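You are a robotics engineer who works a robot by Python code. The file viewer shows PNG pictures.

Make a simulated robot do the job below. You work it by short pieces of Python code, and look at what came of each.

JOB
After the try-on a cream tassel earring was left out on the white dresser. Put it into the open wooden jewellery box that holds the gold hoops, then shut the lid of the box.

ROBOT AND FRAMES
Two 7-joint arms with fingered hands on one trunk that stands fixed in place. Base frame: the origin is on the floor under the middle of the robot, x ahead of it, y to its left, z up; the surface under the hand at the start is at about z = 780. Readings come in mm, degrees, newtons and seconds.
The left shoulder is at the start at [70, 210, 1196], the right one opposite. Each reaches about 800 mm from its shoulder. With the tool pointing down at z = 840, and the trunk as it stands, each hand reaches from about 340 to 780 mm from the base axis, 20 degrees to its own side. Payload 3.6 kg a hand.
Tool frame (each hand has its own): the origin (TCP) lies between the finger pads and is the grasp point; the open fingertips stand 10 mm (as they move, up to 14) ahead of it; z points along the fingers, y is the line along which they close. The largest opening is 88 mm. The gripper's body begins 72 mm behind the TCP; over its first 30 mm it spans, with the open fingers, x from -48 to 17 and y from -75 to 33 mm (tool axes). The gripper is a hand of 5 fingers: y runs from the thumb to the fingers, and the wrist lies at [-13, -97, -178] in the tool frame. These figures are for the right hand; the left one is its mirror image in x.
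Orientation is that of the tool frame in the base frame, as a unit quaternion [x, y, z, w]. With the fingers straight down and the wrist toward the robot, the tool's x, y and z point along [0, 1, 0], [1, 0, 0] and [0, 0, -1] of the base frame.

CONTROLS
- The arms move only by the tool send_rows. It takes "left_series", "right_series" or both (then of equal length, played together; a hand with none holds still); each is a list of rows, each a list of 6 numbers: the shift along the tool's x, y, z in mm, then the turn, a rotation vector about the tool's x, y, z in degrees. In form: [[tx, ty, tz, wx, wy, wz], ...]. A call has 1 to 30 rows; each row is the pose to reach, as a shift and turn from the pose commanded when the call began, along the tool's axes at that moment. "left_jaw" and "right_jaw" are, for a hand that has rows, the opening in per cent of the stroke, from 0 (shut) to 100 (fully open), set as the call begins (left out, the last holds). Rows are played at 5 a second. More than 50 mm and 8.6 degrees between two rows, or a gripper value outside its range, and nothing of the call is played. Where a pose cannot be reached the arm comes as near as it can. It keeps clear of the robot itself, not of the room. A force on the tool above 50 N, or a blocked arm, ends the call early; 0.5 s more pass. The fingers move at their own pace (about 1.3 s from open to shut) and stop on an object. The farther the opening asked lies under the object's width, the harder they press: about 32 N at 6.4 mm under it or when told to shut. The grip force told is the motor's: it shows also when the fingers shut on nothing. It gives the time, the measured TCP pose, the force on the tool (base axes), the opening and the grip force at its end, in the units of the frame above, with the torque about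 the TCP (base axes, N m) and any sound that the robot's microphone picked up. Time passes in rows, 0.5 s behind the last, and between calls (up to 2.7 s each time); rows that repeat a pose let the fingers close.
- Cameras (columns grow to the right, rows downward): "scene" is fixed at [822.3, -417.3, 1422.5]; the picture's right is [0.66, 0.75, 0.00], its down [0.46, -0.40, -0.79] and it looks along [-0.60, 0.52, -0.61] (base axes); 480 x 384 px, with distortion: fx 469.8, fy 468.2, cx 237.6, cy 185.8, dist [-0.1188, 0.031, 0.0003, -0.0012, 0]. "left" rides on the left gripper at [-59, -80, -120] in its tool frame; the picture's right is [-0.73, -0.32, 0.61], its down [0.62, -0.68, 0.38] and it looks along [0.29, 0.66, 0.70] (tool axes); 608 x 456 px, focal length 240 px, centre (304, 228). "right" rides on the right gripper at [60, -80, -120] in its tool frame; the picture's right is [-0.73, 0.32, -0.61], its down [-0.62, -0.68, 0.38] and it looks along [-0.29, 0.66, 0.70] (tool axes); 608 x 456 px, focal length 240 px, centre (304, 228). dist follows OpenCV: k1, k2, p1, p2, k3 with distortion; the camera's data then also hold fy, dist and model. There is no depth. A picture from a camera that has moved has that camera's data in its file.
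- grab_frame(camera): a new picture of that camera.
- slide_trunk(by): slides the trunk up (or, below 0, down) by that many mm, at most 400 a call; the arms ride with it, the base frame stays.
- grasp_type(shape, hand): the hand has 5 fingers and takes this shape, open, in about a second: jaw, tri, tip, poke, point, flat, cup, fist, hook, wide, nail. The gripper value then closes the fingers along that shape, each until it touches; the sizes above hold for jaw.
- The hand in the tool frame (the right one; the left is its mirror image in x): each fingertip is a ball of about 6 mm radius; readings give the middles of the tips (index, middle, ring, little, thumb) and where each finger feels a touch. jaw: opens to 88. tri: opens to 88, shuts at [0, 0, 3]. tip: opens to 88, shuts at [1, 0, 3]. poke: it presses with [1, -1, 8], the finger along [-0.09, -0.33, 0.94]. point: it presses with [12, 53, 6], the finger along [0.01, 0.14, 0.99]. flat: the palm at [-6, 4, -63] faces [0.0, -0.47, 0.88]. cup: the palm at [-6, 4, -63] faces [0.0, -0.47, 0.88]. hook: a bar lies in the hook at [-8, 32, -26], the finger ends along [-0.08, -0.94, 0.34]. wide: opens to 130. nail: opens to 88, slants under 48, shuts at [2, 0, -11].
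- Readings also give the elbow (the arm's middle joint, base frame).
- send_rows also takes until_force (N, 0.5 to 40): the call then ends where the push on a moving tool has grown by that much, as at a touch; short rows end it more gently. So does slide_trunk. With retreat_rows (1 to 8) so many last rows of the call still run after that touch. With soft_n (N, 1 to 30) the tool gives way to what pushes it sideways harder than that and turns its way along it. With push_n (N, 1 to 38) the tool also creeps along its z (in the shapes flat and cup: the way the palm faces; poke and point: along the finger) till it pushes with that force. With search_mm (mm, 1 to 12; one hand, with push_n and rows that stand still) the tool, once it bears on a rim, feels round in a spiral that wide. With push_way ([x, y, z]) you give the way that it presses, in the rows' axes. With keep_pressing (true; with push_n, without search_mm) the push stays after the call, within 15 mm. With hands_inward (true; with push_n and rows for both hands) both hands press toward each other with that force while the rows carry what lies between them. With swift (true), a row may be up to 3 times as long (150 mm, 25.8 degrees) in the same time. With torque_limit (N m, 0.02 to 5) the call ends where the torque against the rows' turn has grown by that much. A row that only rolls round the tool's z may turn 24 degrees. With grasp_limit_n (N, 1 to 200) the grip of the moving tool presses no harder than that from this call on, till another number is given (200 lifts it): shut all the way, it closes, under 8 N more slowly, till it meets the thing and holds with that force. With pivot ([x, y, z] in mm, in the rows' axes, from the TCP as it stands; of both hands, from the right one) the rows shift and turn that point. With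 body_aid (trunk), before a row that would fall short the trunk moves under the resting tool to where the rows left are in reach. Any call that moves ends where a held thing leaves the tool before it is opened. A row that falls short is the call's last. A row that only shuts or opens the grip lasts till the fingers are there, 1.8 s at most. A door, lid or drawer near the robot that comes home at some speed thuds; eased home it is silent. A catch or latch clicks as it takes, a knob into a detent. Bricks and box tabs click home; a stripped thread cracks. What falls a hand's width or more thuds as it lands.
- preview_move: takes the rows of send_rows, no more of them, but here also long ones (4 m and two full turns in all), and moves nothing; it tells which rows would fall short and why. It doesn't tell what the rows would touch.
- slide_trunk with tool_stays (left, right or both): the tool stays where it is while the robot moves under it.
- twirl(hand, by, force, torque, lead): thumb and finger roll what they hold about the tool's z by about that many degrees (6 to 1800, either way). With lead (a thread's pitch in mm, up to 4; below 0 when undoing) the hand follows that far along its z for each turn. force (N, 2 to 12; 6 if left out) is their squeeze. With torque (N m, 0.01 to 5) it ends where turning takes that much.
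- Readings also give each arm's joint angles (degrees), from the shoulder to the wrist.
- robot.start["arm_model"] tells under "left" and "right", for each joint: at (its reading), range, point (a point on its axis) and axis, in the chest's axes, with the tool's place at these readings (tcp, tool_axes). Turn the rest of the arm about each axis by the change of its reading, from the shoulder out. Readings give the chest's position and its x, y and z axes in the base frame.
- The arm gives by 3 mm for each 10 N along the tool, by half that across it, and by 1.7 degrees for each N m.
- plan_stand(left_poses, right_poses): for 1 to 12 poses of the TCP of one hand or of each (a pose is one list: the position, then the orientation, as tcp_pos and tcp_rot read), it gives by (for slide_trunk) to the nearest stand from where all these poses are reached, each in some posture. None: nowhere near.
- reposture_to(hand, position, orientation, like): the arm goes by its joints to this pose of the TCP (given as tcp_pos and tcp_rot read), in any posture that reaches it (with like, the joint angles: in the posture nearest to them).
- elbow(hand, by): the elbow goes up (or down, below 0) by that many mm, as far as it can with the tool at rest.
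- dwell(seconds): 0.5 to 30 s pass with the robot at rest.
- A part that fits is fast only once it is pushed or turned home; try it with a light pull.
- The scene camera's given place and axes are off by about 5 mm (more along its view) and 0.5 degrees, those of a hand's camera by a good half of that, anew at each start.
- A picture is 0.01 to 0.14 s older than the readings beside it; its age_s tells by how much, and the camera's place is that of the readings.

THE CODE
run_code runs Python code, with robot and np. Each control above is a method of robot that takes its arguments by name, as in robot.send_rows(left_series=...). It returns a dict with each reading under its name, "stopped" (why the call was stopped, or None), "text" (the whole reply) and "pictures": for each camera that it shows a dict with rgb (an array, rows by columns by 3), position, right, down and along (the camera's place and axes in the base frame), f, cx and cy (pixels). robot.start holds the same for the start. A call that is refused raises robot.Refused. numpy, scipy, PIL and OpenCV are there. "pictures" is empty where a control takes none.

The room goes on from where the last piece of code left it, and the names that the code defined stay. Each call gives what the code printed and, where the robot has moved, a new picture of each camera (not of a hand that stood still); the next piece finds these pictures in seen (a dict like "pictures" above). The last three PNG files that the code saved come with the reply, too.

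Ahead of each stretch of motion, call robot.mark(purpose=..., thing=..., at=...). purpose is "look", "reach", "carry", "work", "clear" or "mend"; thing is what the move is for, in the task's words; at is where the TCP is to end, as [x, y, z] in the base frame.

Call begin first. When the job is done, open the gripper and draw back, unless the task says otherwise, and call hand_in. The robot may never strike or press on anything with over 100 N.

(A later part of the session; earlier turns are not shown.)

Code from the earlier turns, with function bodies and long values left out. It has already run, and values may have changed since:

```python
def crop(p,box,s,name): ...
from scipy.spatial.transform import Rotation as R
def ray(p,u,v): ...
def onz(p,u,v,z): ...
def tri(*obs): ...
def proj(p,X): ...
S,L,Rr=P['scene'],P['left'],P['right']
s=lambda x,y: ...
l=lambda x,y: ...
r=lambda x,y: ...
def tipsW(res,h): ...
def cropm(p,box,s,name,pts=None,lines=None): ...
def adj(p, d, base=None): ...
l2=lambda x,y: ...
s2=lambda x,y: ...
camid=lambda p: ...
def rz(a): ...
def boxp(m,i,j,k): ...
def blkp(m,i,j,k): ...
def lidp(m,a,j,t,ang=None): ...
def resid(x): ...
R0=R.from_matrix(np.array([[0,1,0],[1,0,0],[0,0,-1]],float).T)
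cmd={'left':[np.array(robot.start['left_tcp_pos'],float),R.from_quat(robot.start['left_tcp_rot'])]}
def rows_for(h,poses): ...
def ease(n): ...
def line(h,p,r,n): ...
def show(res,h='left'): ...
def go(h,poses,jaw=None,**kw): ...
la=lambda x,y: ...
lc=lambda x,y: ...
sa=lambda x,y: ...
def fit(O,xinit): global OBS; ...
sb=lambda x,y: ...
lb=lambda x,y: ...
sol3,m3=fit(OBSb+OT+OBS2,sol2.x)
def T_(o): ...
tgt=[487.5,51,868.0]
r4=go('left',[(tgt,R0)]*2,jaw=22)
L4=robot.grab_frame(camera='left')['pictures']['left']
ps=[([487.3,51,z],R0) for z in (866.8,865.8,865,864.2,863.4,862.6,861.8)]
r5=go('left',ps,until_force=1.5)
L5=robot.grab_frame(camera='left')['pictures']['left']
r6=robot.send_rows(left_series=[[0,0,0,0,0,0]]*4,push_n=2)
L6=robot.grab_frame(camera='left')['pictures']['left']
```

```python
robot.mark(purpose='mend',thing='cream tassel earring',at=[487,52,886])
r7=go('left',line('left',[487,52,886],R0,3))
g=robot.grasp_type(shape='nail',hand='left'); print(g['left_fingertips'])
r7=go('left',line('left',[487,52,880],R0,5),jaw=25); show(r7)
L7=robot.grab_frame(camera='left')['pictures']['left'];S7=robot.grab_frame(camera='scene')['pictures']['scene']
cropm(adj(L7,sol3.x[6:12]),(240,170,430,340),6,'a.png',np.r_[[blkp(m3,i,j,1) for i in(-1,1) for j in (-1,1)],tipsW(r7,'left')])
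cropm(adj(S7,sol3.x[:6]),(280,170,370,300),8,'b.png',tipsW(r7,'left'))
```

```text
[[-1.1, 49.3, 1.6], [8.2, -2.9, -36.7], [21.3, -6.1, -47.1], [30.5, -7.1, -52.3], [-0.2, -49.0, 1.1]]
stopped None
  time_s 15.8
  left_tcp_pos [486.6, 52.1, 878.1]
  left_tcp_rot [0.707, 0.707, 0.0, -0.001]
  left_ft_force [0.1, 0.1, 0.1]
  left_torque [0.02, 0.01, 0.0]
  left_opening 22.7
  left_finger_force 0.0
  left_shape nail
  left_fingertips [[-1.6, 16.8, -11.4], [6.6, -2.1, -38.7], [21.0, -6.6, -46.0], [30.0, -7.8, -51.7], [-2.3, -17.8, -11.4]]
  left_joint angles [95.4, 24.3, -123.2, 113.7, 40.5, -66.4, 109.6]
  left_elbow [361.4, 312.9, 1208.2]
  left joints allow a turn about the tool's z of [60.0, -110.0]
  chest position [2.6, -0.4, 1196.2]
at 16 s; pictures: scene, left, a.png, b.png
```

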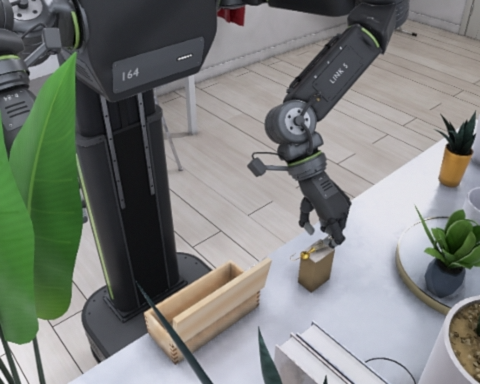

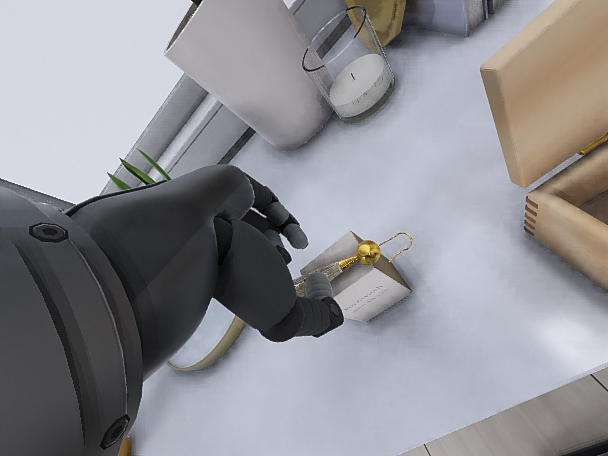

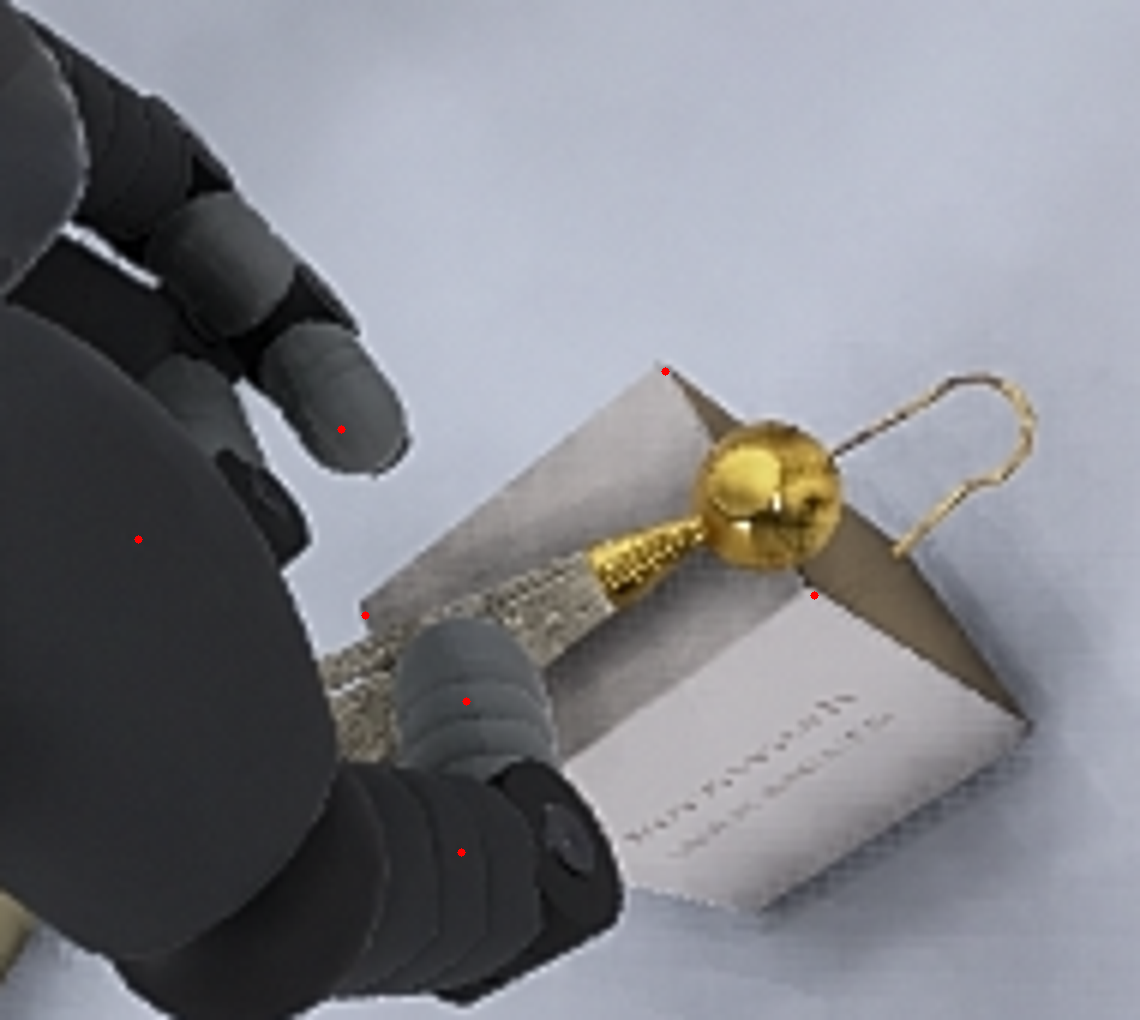

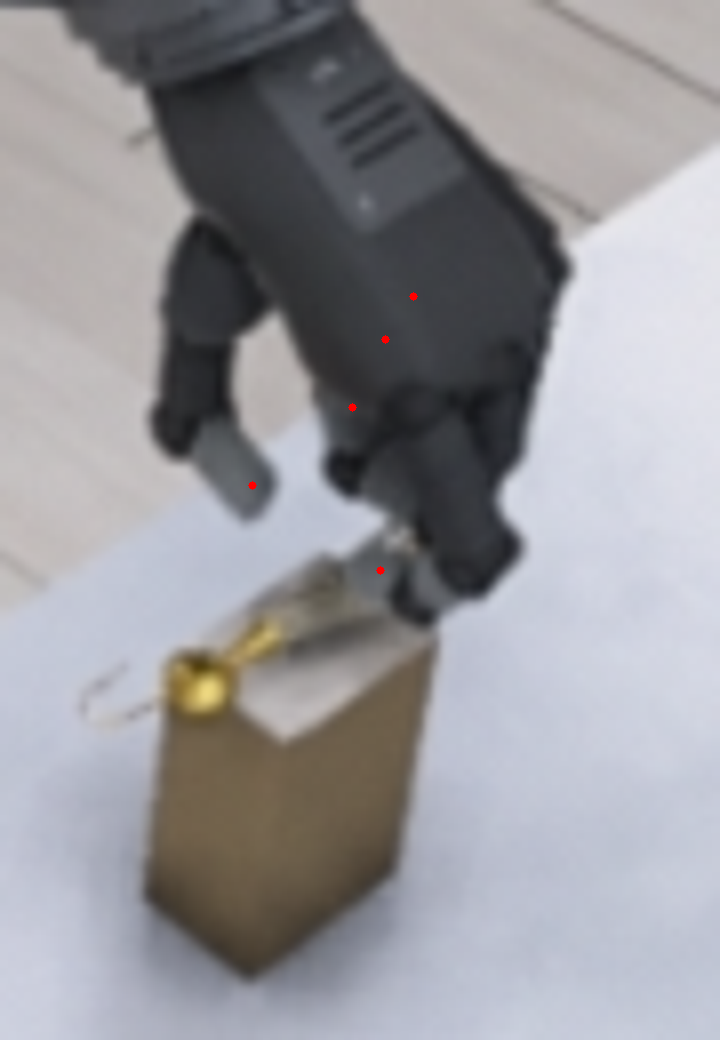

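```python
cmd['left']=[np.array(r7['left_tcp_pos']),R0]
tgt=[487.2,57,858]
robot.mark(purpose='reach',thing='cream tassel earring',at=[487.2,57,854])
r8=go('left',line('left',tgt,R0,5),jaw=20); show(r8)
r8=robot.send_rows(left_series=[[0,0,0,0,0,0]]*5,push_n=3); show(r8)
L8=robot.grab_frame(camera='left')['pictures']['left'];S8=robot.grab_frame(camera='scene')['pictures']['scene']
cropm(adj(L8,sol3.x[6:12]),(250,160,440,330),6,'a.png',np.r_[[blkp(m3,i,j,1) for i in(-1,1) for j in (-1,1)],tipsW(r8,'left')])
cropm(adj(S8,sol3.x[:6]),(280,190,370,300),9,'b.png',tipsW(r8,'left'))
```

```text
stopped None
  time_s 17.1
  left_tcp_pos [487.2, 55.3, 858.3]
  left_tcp_rot [0.707, 0.707, 0.0, -0.001]
  left_ft_force [0.3, -0.5, -0.1]
  left_torque [-0.04, 0.01, 0.01]
  left_opening 17.4
  left_finger_force 0.0
  left_shape nail
  left_fingertips [[-1.9, 15.2, -9.9], [7.4, -3.7, -39.9], [20.7, -5.7, -47.5], [30.0, -7.8, -51.7], [-1.6, -15.2, -11.4]]
  left_joint angles [92.7, 24.4, -124.0, 112.0, 37.6, -65.5, 110.1]
  left_elbow [360.0, 313.8, 1194.7]
  left joints allow a turn about the tool's z of [60.0, -110.0]
  chest position [2.7, -0.3, 1196.2]
stopped None
  time_s 18.4
  left_tcp_pos [486.4, 55.1, 853.5]
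  left_tcp_rot [0.707, 0.707, 0.0, -0.001]
  left_ft_force [-0.1, 0.3, 1.3]
  left_mean force [-0.12, 0.14, -0.1]
  left_torque [0.01, -0.04, 0.02]
  left_opening 17.6
  left_finger_force 0.1
  left_shape nail
  left_fingertips [[-1.9, 15.2, -9.9], [7.5, -3.0, -40.0], [20.7, -5.7, -47.5], [30.0, -7.8, -51.7], [-1.6, -15.2, -11.4]]
  left_touch [[-5.1, 11.9, -3.8], None, None, None, None]
  left_joint angles [92.0, 24.3, -124.2, 111.6, 36.8, -65.4, 110.4]
  left_elbow [359.6, 315.5, 1189.1]
  left joints allow a turn about the tool's z of [60.0, -110.0]
  chest position [2.6, -0.4, 1196.3]
at 18 s; pictures: scene, left, a.png, b.png
```

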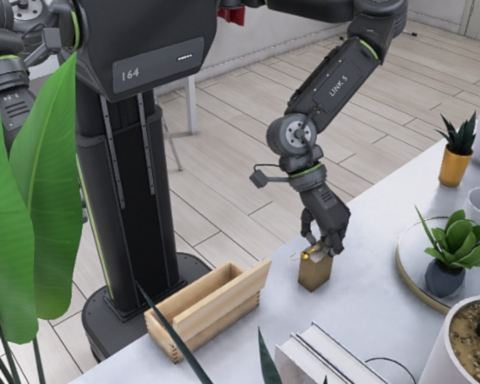

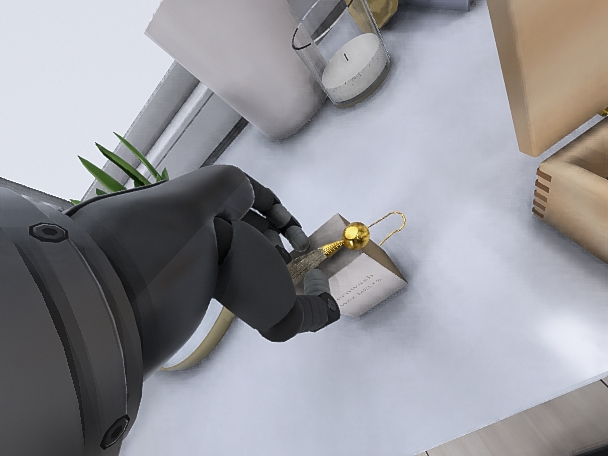

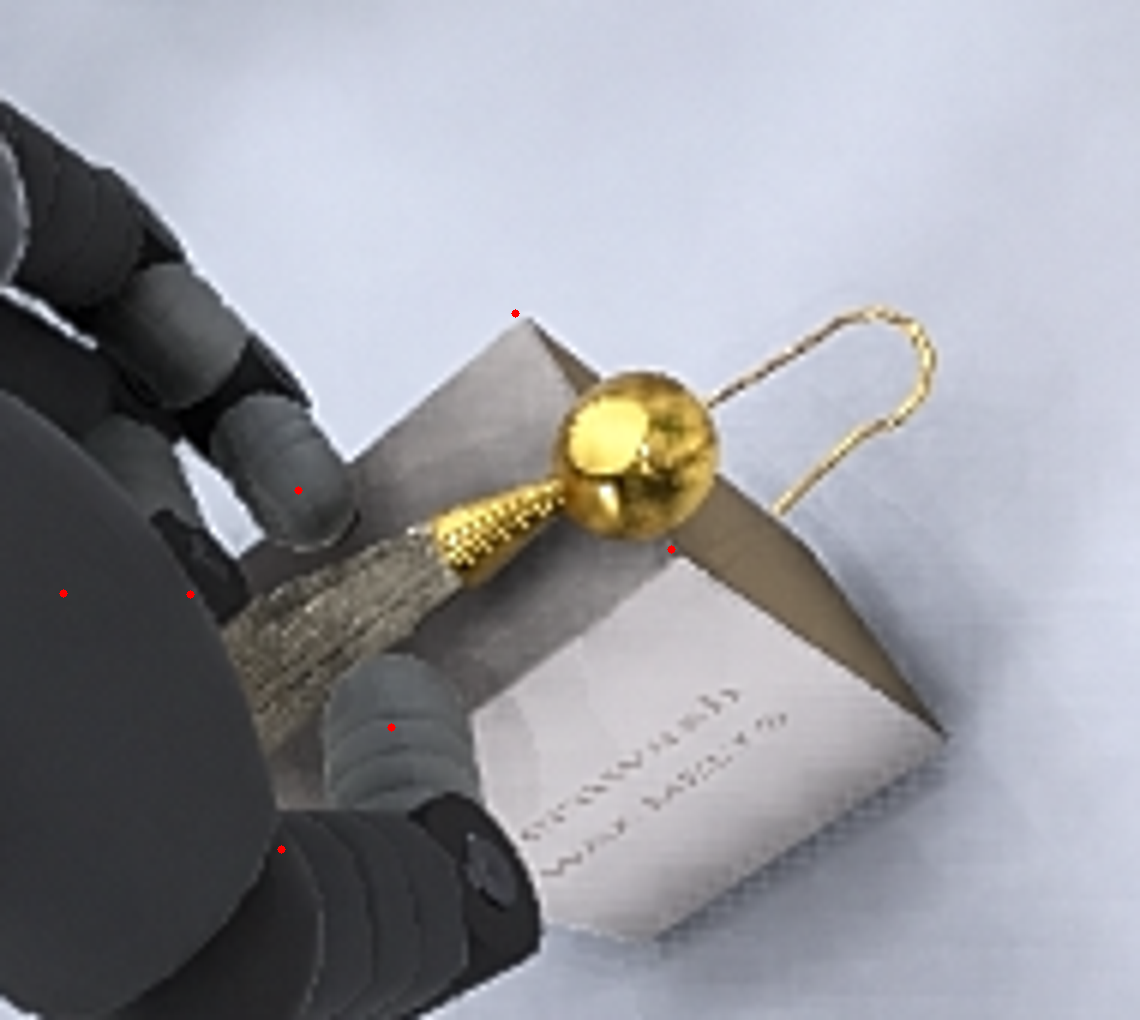

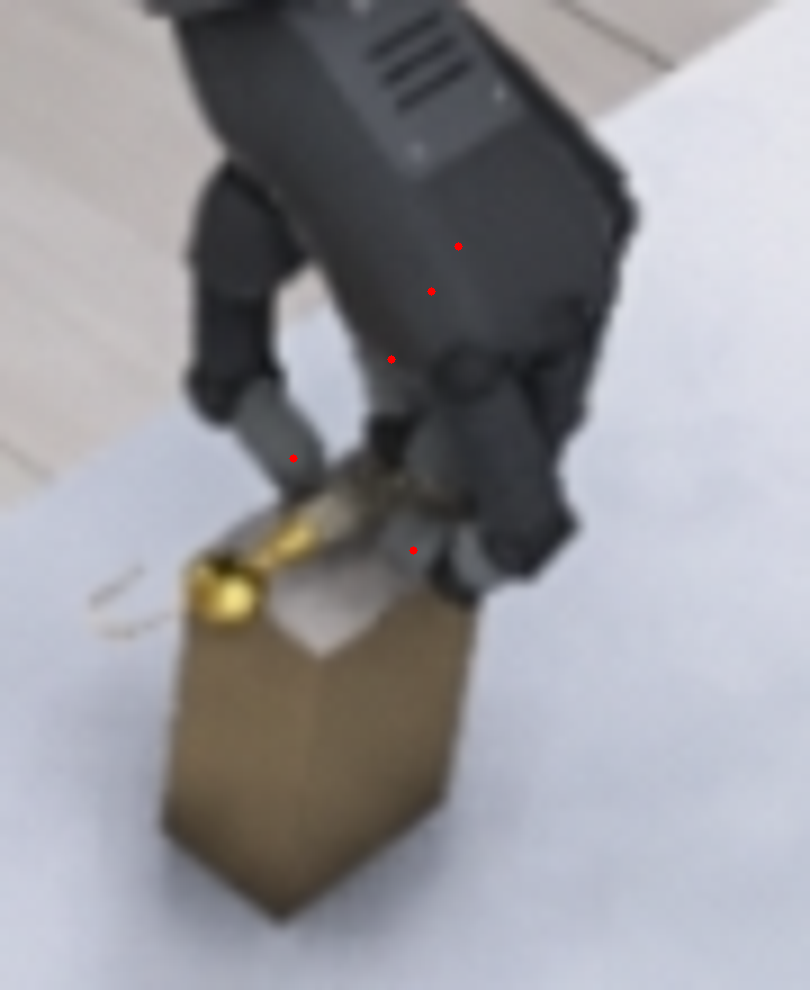

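```python
robot.mark(purpose='reach',thing='cream tassel earring',at=[486.4,55,853])
r9=robot.send_rows(left_series=[[0,0,0,0,0,0]]*5,left_jaw=0,push_n=3,grasp_limit_n=5); show(r9)
L9=robot.grab_frame(camera='left')['pictures']['left'];S9=robot.grab_frame(camera='scene')['pictures']['scene']
cropm(adj(L9,sol3.x[6:12]),(250,160,440,330),6,'a.png',np.r_[[blkp(m3,i,j,1) for i in(-1,1) for j in (-1,1)],tipsW(r9,'left')])
cropm(adj(S9,sol3.x[:6]),(280,190,370,300),9,'b.png',tipsW(r9,'left'))
```

```text
stopped None
  time_s 20.9
  left_tcp_pos [486.3, 55.2, 853.0]
  left_tcp_rot [0.707, 0.707, 0.0, 0.0]
  left_ft_force [0.6, -0.8, 1.7]
  left_mean force [0.33, -0.27, 3.66]
  left_torque [0.01, -0.01, 0.0]
  left_opening 7.8
  left_finger_force 5.7
  left_shape nail
  left_fingertips [[-3.3, 7.4, -10.8], [6.5, -1.6, -47.9], [20.4, -4.0, -53.6], [31.5, -5.2, -57.9], [-1.6, -12.4, -12.3]]
  left_touch [[0.6, 4.5, -5.6], None, None, None, [-2.9, -7.0, -9.9]]
  left_joint angles [91.8, 24.3, -124.1, 111.5, 36.7, -65.4, 110.3]
  left_elbow [360.1, 317.3, 1188.5]
  left joints allow a turn about the tool's z of [60.0, -110.0]
  chest position [2.2, -0.4, 1196.2]
at 21 s; pictures: scene, left, a.png, b.png
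```

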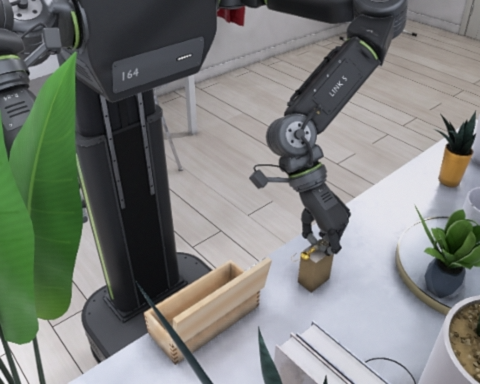

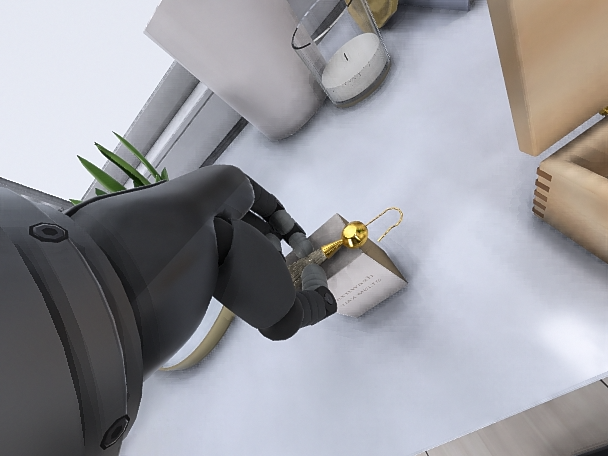

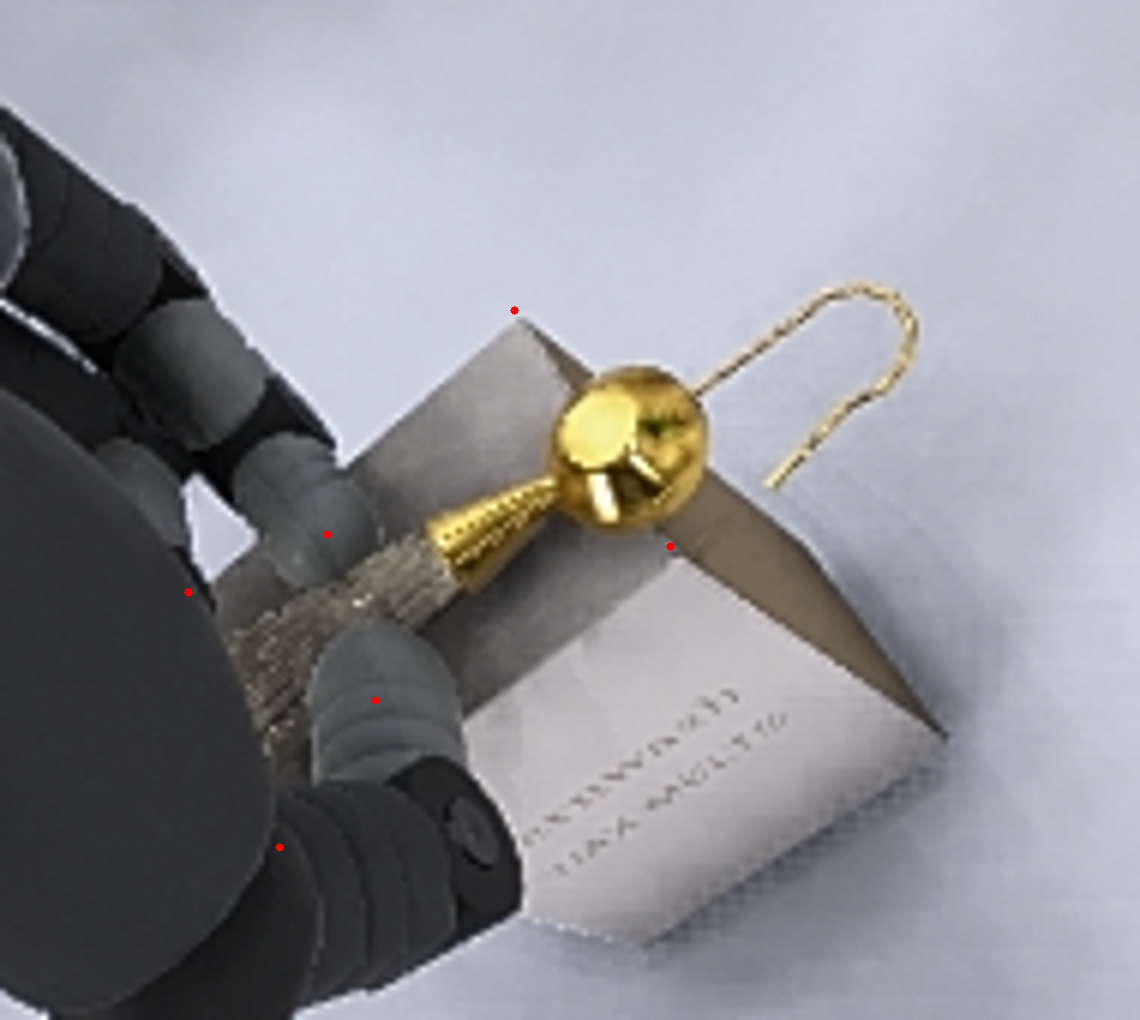

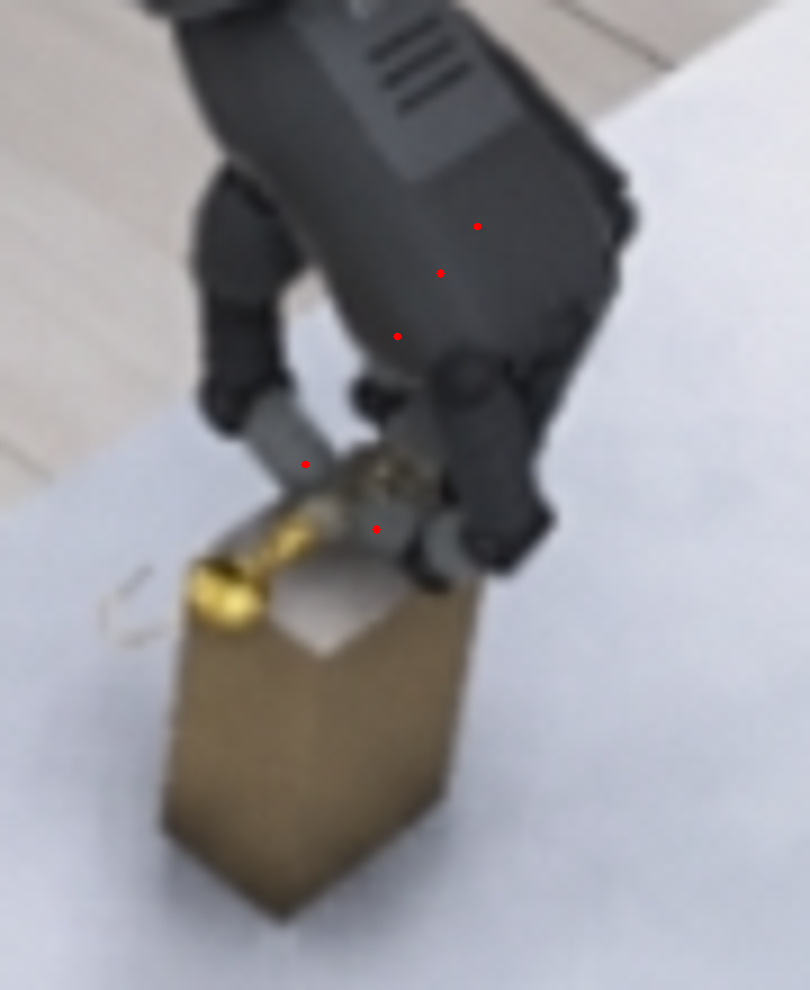

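```python
cmd['left']=[np.array(r9['left_tcp_pos']),R0]
p=cmd['left'][0]
robot.mark(purpose='carry',thing='cream tassel earring',at=[486,55,888])
r10=go('left',[(p+[0,0,dz],R0) for dz in (4,11,19,27,35)]); show(r10)
L10=robot.grab_frame(camera='left')['pictures']['left'];S10=robot.grab_frame(camera='scene')['pictures']['scene']
cropm(adj(L10,sol3.x[6:12]),(250,170,440,340),6,'a.png',tipsW(r10,'left'))
cropm(adj(S10,sol3.x[:6]),(280,170,370,300),8,'b.png',tipsW(r10,'left'))
```

```text
stopped None
  time_s 22.2
  left_tcp_pos [486.1, 56.0, 886.2]
  left_tcp_rot [0.707, 0.707, 0.0, -0.001]
  left_ft_force [0.1, 0.3, -0.2]
  left_torque [0.03, 0.02, 0.0]
  left_opening 5.8
  left_finger_force 5.2
  left_shape nail
  left_fingertips [[-3.5, 8.0, -10.4], [6.5, -1.6, -47.9], [20.4, -4.0, -53.6], [31.5, -5.2, -57.9], [-1.8, -10.4, -12.6]]
  left_touch [[-0.5, 3.8, -6.9], None, None, None, [-1.2, -7.1, -8.5]]
  left_joint angles [95.6, 26.0, -121.7, 114.8, 41.1, -67.2, 107.8]
  left_elbow [358.9, 323.4, 1210.1]
  left joints allow a turn about the tool's z of [60.0, -110.0]
  chest position [2.5, -0.3, 1196.2]
at 22 s; pictures: scene, left, a.png, b.png
```

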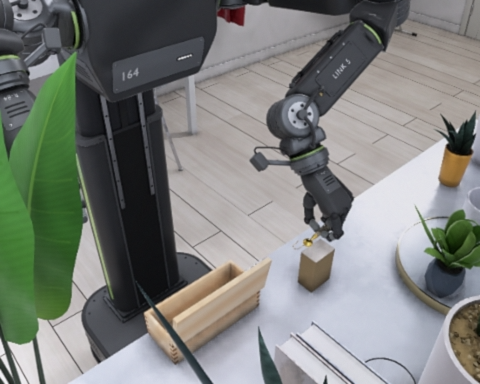

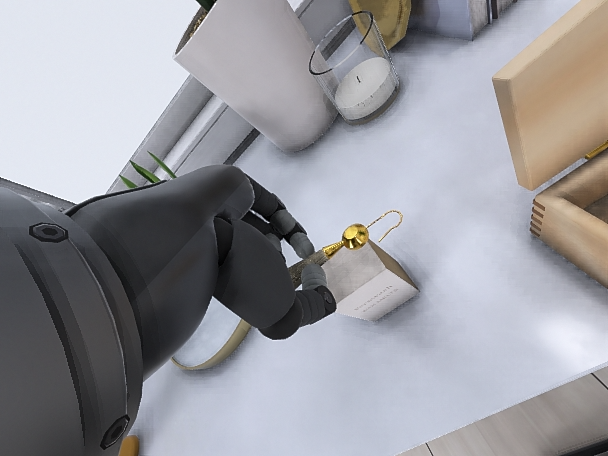

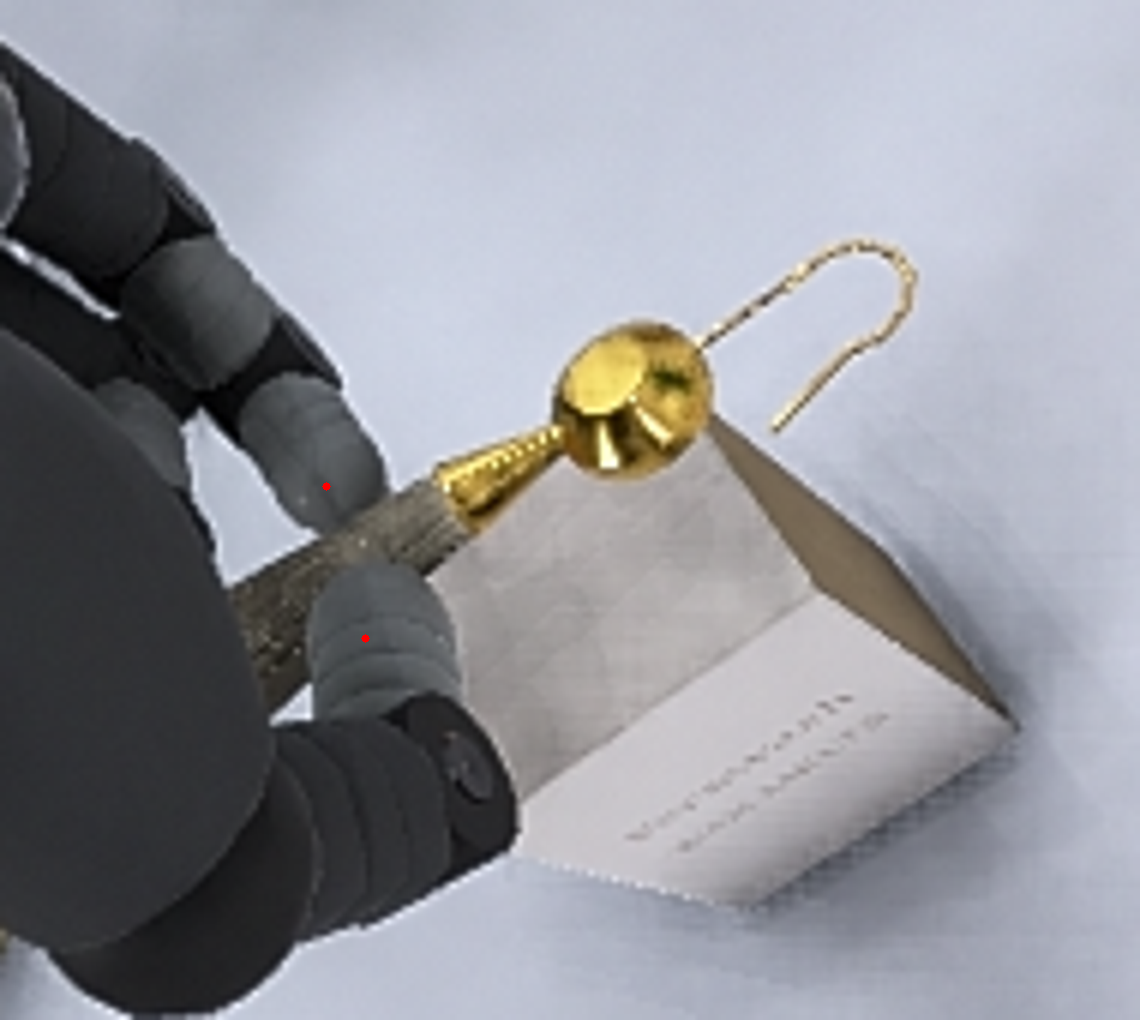

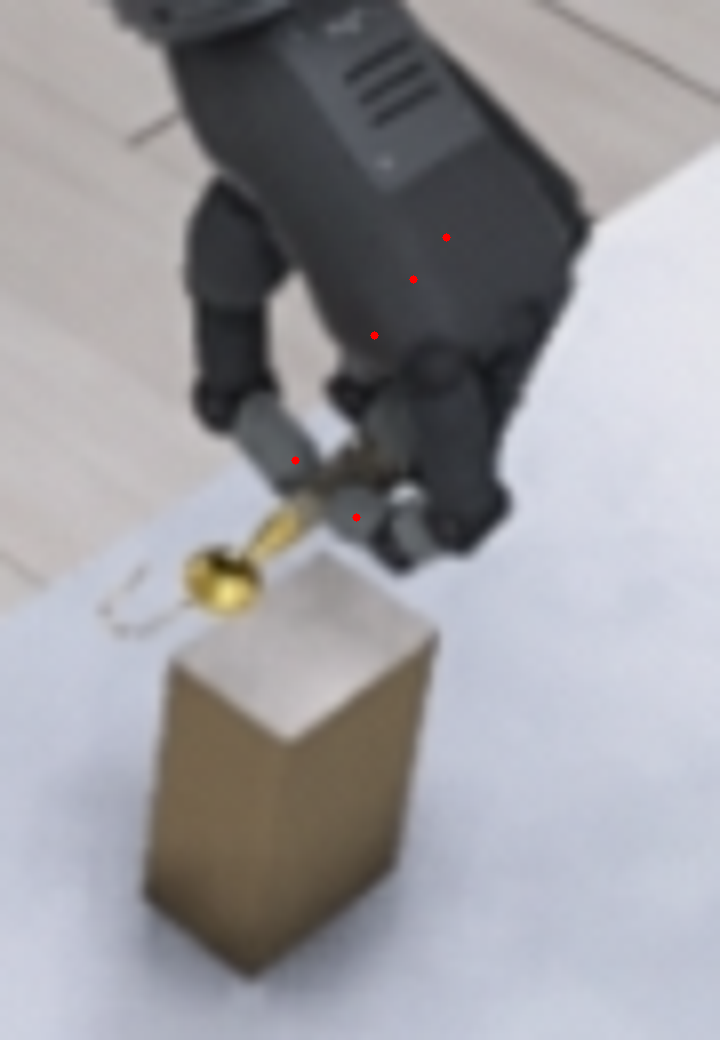

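```python
La=adj(L10,sol3.x[6:12]);Sa=adj(S10,sol3.x[:6])
lA=lambda x,y:(La,250+x/6-.5,170+y/6-.5); sA=lambda x,y:(Sa,280+x/8-.5,170+y/8-.5)
tcp=np.array(r10['left_tcp_pos'])
for nm,a,b in [('thumb IP hub',(465,765),(207,408)),('idx DIP hub',(305,362),(398,558)),('idx PIP hub',(188,205),(450,527)),('disc',(633,400),(222,578)),('hook far',(880,248),(112,625)),('hook tip',(775,432),(145,568)),('cone base',(457,503),(290,520))]:
    X,e=tri(lA(*a),sA(*b)); print(nm,np.round(X-tcp,1),e)
def ony(o,y):
    p,d=ray(*o); return p+d*(y-p[1])/d[1]
for nm,b,dy in [('thumb IP outer',(193,400),-5),('thumb IP c',(228,400),-2),('thumb MCP c',(232,290),-2),('thumb MCP outer',(190,280),-8),('idx MCP',(432,365),-15),('idx PIP c',(470,512),-5),('PIP outer',(508,505),2)]:
    print(nm,np.round(ony(sA(*b),tcp[1]+dy)-tcp,1))
Ra=adj(Rr,sol3.x[12:18]); zr=m3['zt']+m3['bh']
rA=lambda x,y:(Ra,x/5-.5,90+y/5-.5)
print('rim',zr,[np.round(boxp(m3,i,j,1),1) for i in(-1,1) for j in(-1,1)])
print('inner near right',onz(*rA(622,1020),zr),'inner far right',onz(*rA(785,842),zr),'inner far left',onz(*rA(228,482),zr))
for z in (785,788,791): print(z,'floor far left',np.round(onz(*rA(250,565),z)),'hoops',np.round(onz(*rA(285,728),z+2)),np.round(onz(*rA(562,892),z+2)), np.linalg.norm(onz(*rA(170,735),z+2)-onz(*rA(400,725),z+2)))
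```

```text
thumb IP hub [-29.4  -8.8  18.5] [0.2, 0.2]
idx DIP hub [22.2 -7.4 11.3] [0.3, 0.3]
idx PIP hub [34.  -9.7 28.9] [1.2, 1.2]
disc [ -2.2 -32.7   4. ] [0.5, 0.5]
hook far [ -6.9 -58.8   4.7] [0.5, 0.5]
hook tip [-14.3 -41.9   4.2] [0.1, 0.1]
cone base [ -1.7 -13.6   8.3] [0.8, 0.8]
thumb IP outer [-36.6  -5.   13.5]
thumb IP c [-29.7  -2.   16.4]
thumb MCP c [-32.2  -2.   45. ]
thumb MCP outer [-38.6  -8.   46.9]
idx MCP [ 27.9 -15.   71.6]
idx PIP c [35.7 -5.  32.5]
PIP outer [39.5  2.  32.7]
rim 835.2213948526631 [array([ 392.3, -236. ,  835.2]), array([392. , -63.1, 835.2]), array([ 465.8, -235.9,  835.2]), array([465.5, -62.9, 835.2])]
inner near right [ 398.68330664 -229.37688827  835.22139485] inner far right [ 459.61359964 -228.2427718   835.22139485] inner far left [459.30450307 -69.04616527 835.22139485]
785 floor far left [460. -68. 785.] hoops [ 428. -109.  787.] [ 429. -189.  787.] 44.90866934513189
788 floor far left [459. -69. 788.] hoops [ 428. -110.  790.] [ 428. -190.  790.] 44.60711590645368
791 floor far left [458. -70. 791.] hoops [ 427. -111.  793.] [ 427. -190.  793.] 44.305562467775495
at 22 s; pictures: none, as the robot has not moved
```

```python
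def hand_spheres(op=0):
    ch=[[((-10.4-op,-1.8,12.3),6),((-29.7-op*.8,-1.5,17.5),7.5),((-32-op*.4,-2,45),9.5),((-32,0,80),14)],
        [((8+op,-3.5,10.4),6),((22.5+op,-2,11.5),6.5),((35+op*.7,-3,30.5),7.5),((28,-10,72),9)],
        [((-2,6.5,48),6),((-3,7,33),6.5),((16,8,27),7.5),((28,10,68),9)],
        [((-4,20,53),6),((-5,21,38),6.5),((12,23,32),7.5),((25,27,72),9)],
        [((-5,31,58),6),((-6,32,46),6.5),((8,36,42),7.5),((18,40,78),9)]]
    out=[]
    for c in ch:
        for (a,ra),(b,rb) in zip(c[:-1],c[1:]):
            for t in np.linspace(0,1,7): out.append(np.r_[np.array(a)*(1-t)+np.array(b)*t,(ra*(1-t)+rb*t) if t in(0,1) else min(ra,rb)])
    return np.array(out)
EAR=np.array([[-2,-33,4,8],[-2,-55,5,1],[-7,-59,5,1],[-14,-53,4,1],[-14,-42,4,1],[-2,-14,8,4],[-11,36,10,3],[8,36,10,3]],float)
def sdbox(Q,c,h): 
    d=np.abs(Q-c)-h; return np.linalg.norm(np.maximum(d,0),axis=1)+np.minimum(d.max(1),0)
def d_walls(Q):
    ds=[sdbox(Q,np.array(c),np.array(h)) for c,h in [((395.4,-149.5,808),(3.3,86.5,27.3)),((462.6,-149.5,808),(3.1,86.5,27.3)),((429,-66,808),(36.8,3.1,27.3)),((429,-232.6,808),(36.8,3.3,27.3))]]
    return np.min(ds,0)
HG=np.array([466.6,0,837.5])
def d_lid(Q,ang=100):
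    an=np.radians(ang);u=np.array([-np.cos(an),0,np.sin(an)]); n=np.array([np.sin(an),0,np.cos(an)])
    q=np.c_[(Q-HG)@u,Q[:,1]+149.5,(Q-HG)@n]
    return sdbox(q,np.array([1.3+36.75,0,1.3+4]),np.array([36.75,86.5,4]))
H=np.r_[hand_spheres(0),hand_spheres(3.5)]
def clear(p,rot,Sx):
    Q=rot.apply(Sx[:,:3])+p; return (d_walls(Q)-Sx[:,3]).min(),(d_lid(Q)-Sx[:,3]).min()
for yaw in (0,10,18,25):
  for roll in (-10,0,10,20,30):
    rot=R.from_euler('z',yaw,degrees=True)*R.from_euler('y',-roll,degrees=True)
    best=None
    for x in np.arange(415,445,1.):
        if min(clear(np.array([x,-140,800]),rot,EAR))<3: continue
        for z in np.arange(840,795,-1.):
            if min(clear(np.array([x,-140,z]),rot,H))<2: break
            e=(rot.apply([-1.5,0,8])+[x,-140,z])
            if best is None or e[2]<best[2]: best=(x,z,round(e[2],1),round(e[0],1))
    print(yaw,roll,best)
```

```text
0 -10 (np.float64(418.0), np.float64(826.0), np.float64(834.1), np.float64(417.9))
0 0 (np.float64(421.0), np.float64(829.0), np.float64(837.0), np.float64(419.5))
0 10 (np.float64(420.0), np.float64(833.0), np.float64(840.6), np.float64(417.1))
0 20 (np.float64(419.0), np.float64(838.0), np.float64(845.0), np.float64(414.9))
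0 30 None
10 -10 (np.float64(420.0), np.float64(836.0), np.float64(844.1), np.float64(419.9))
10 0 (np.float64(424.0), np.float64(828.0), np.float64(836.0), np.float64(422.5))
10 10 (np.float64(424.0), np.float64(833.0), np.float64(840.6), np.float64(421.2))
10 20 (np.float64(440.0), np.float64(838.0), np.float64(845.0), np.float64(435.9))
10 30 (np.float64(444.0), np.float64(840.0), np.float64(846.2), np.float64(438.8))
18 -10 None
18 0 (np.float64(427.0), np.float64(837.0), np.float64(845.0), np.float64(425.6))
18 10 (np.float64(428.0), np.float64(834.0), np.float64(841.6), np.float64(425.3))
18 20 (np.float64(440.0), np.float64(837.0), np.float64(844.0), np.float64(436.1))
18 30 None
25 -10 None
25 0 None
25 10 (np.float64(432.0), np.float64(833.0), np.float64(840.6), np.float64(429.4))
25 20 (np.float64(435.0), np.float64(839.0), np.float64(846.0), np.float64(431.2))
25 30 None
at 22 s; pictures: none, as the robot has not moved
```

```python
from scipy.interpolate import CubicSpline
def curve(h,pts,r,n):
    p0,r0=cmd[h]; W=np.array([p0]+list(pts),float)
    s_=np.r_[0,np.cumsum(np.linalg.norm(np.diff(W,axis=0),axis=1))]; cs=CubicSpline(s_/s_[-1],W,bc_type='natural')
    dv=(r0.inv()*r).as_rotvec()
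    return [(cs(t),r0*R.from_rotvec(dv*t)) for t in ease(n)]
cmd['left']=[np.array(r10['left_tcp_pos']),R0]
RY=R.from_euler('z',5,degrees=True)*R0
tgt=[421,-134,852]
ps=curve('left',[(452,25,890),(427,-30,888),(421,-95,874),tgt],RY,12)
for p,r_ in ps: print(np.round(p),np.round(clear(p,r_*R0.inv(),H),1),np.round(clear(p,r_*R0.inv(),EAR),1))
print(robot.preview_move(left_series=rows_for('left',ps+[([422,-134,826],RY)]))['text'])
robot.mark(purpose='carry',thing='cream tassel earring',at=tgt)
r11=go('left',ps); show(r11)
```

```text
[483.  54. 887.] [125.3 107.3] [80.2 56.7]
[475.  47. 888.] [118.6 100.4] [75.6 50.7]
[462.  35. 889.] [108.7  88.9] [69.8 44.2]
[447.  18. 890.] [95.7 72.2] [62.9 39.9]
[435.  -5. 890.] [78.9 50.2] [55.6 41.9]
[426. -32. 888.] [62.6 27. ] [48.5 42.8]
[422. -60. 884.] [53.  13.7] [49.7 45.7]
[421. -86. 877.] [48.5 13.8] [43.4 45.5]
[ 421. -107.  869.] [39.9 12.5] [35.6 43.9]
[ 421. -122.  860.] [31.7 11. ] [28.6 42.2]
[ 421. -131.  854.] [26.2  9.9] [24.4 41. ]
[ 421. -134.  852.] [24.3  9.5] [22.9 40.5]
every row is in reach
left fingertips at the last pose, as now bent (base frame): [[431.0, -136.0, 837.0], [421.0, -127.0, 875.0], [417.0, -114.0, 881.0], [415.0, -104.0, 885.0], [412.0, -137.0, 839.0]]
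stopped None
  time_s 25.1
  left_tcp_pos [422.3, -134.2, 852.7]
  left_tcp_rot [0.677, 0.736, -0.002, 0.0]
  left_ft_force [0.4, 1.6, -0.6]
  left_torque [0.03, 0.0, 0.01]
  left_opening 5.7
  left_finger_force 4.7
  left_shape nail
  left_fingertips [[-3.1, 6.9, -10.0], [6.5, -1.6, -47.9], [20.4, -4.0, -53.6], [31.5, -5.2, -57.9], [-1.8, -10.4, -12.6]]
  left_touch [[0.4, 3.2, -6.0], None, None, None, [-0.4, -6.9, -7.9]]
  left_joint angles [86.5, -10.3, -117.4, 93.3, 49.6, -80.2, 121.9]
  left_elbow [366.5, 127.6, 1162.9]
  left joints allow a turn about the tool's z of [90.0, -20.0]
  chest position [2.5, -2.0, 1196.1]
at 25 s; pictures: scene, left
```

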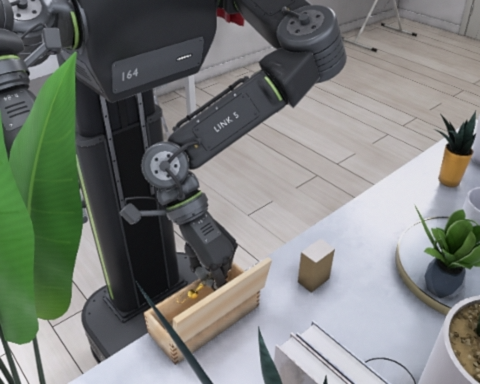

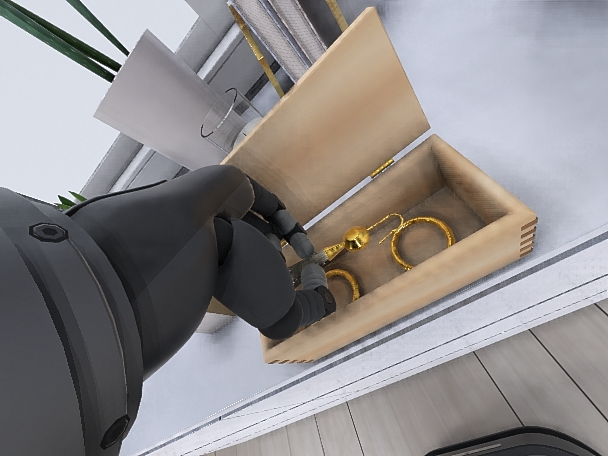

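```python
L11=seen['left'];S11=seen['scene'];L11['cid']=1;S11['cid']=0
La=adj(L11,sol3.x[6:12]);Sa=adj(S11,sol3.x[:6])
def boxlines(m,ang=None):
    ls=[]
    for k in (0,1):
        c=[boxp(m,-1,-1,k),boxp(m,1,-1,k),boxp(m,1,1,k),boxp(m,-1,1,k)]
        ls+=[(c[i],c[(i+1)%4]) for i in range(4)]
    c=[lidp(m,0,-1,0,ang),lidp(m,1,-1,0,ang),lidp(m,1,1,0,ang),lidp(m,0,1,0,ang)]
    return ls+[(c[i],c[(i+1)%4]) for i in range(4)]
cropm(La,(220,0,560,380),3,'a.png',tipsW(r11,'left'),boxlines(m3))
cropm(La,(340,110,560,290),5,'c.png')
cropm(Sa,(130,200,290,375),6,'b.png',tipsW(r11,'left'),boxlines(m3))
```

```text
at 25 s; pictures: a.png, c.png, b.png
```

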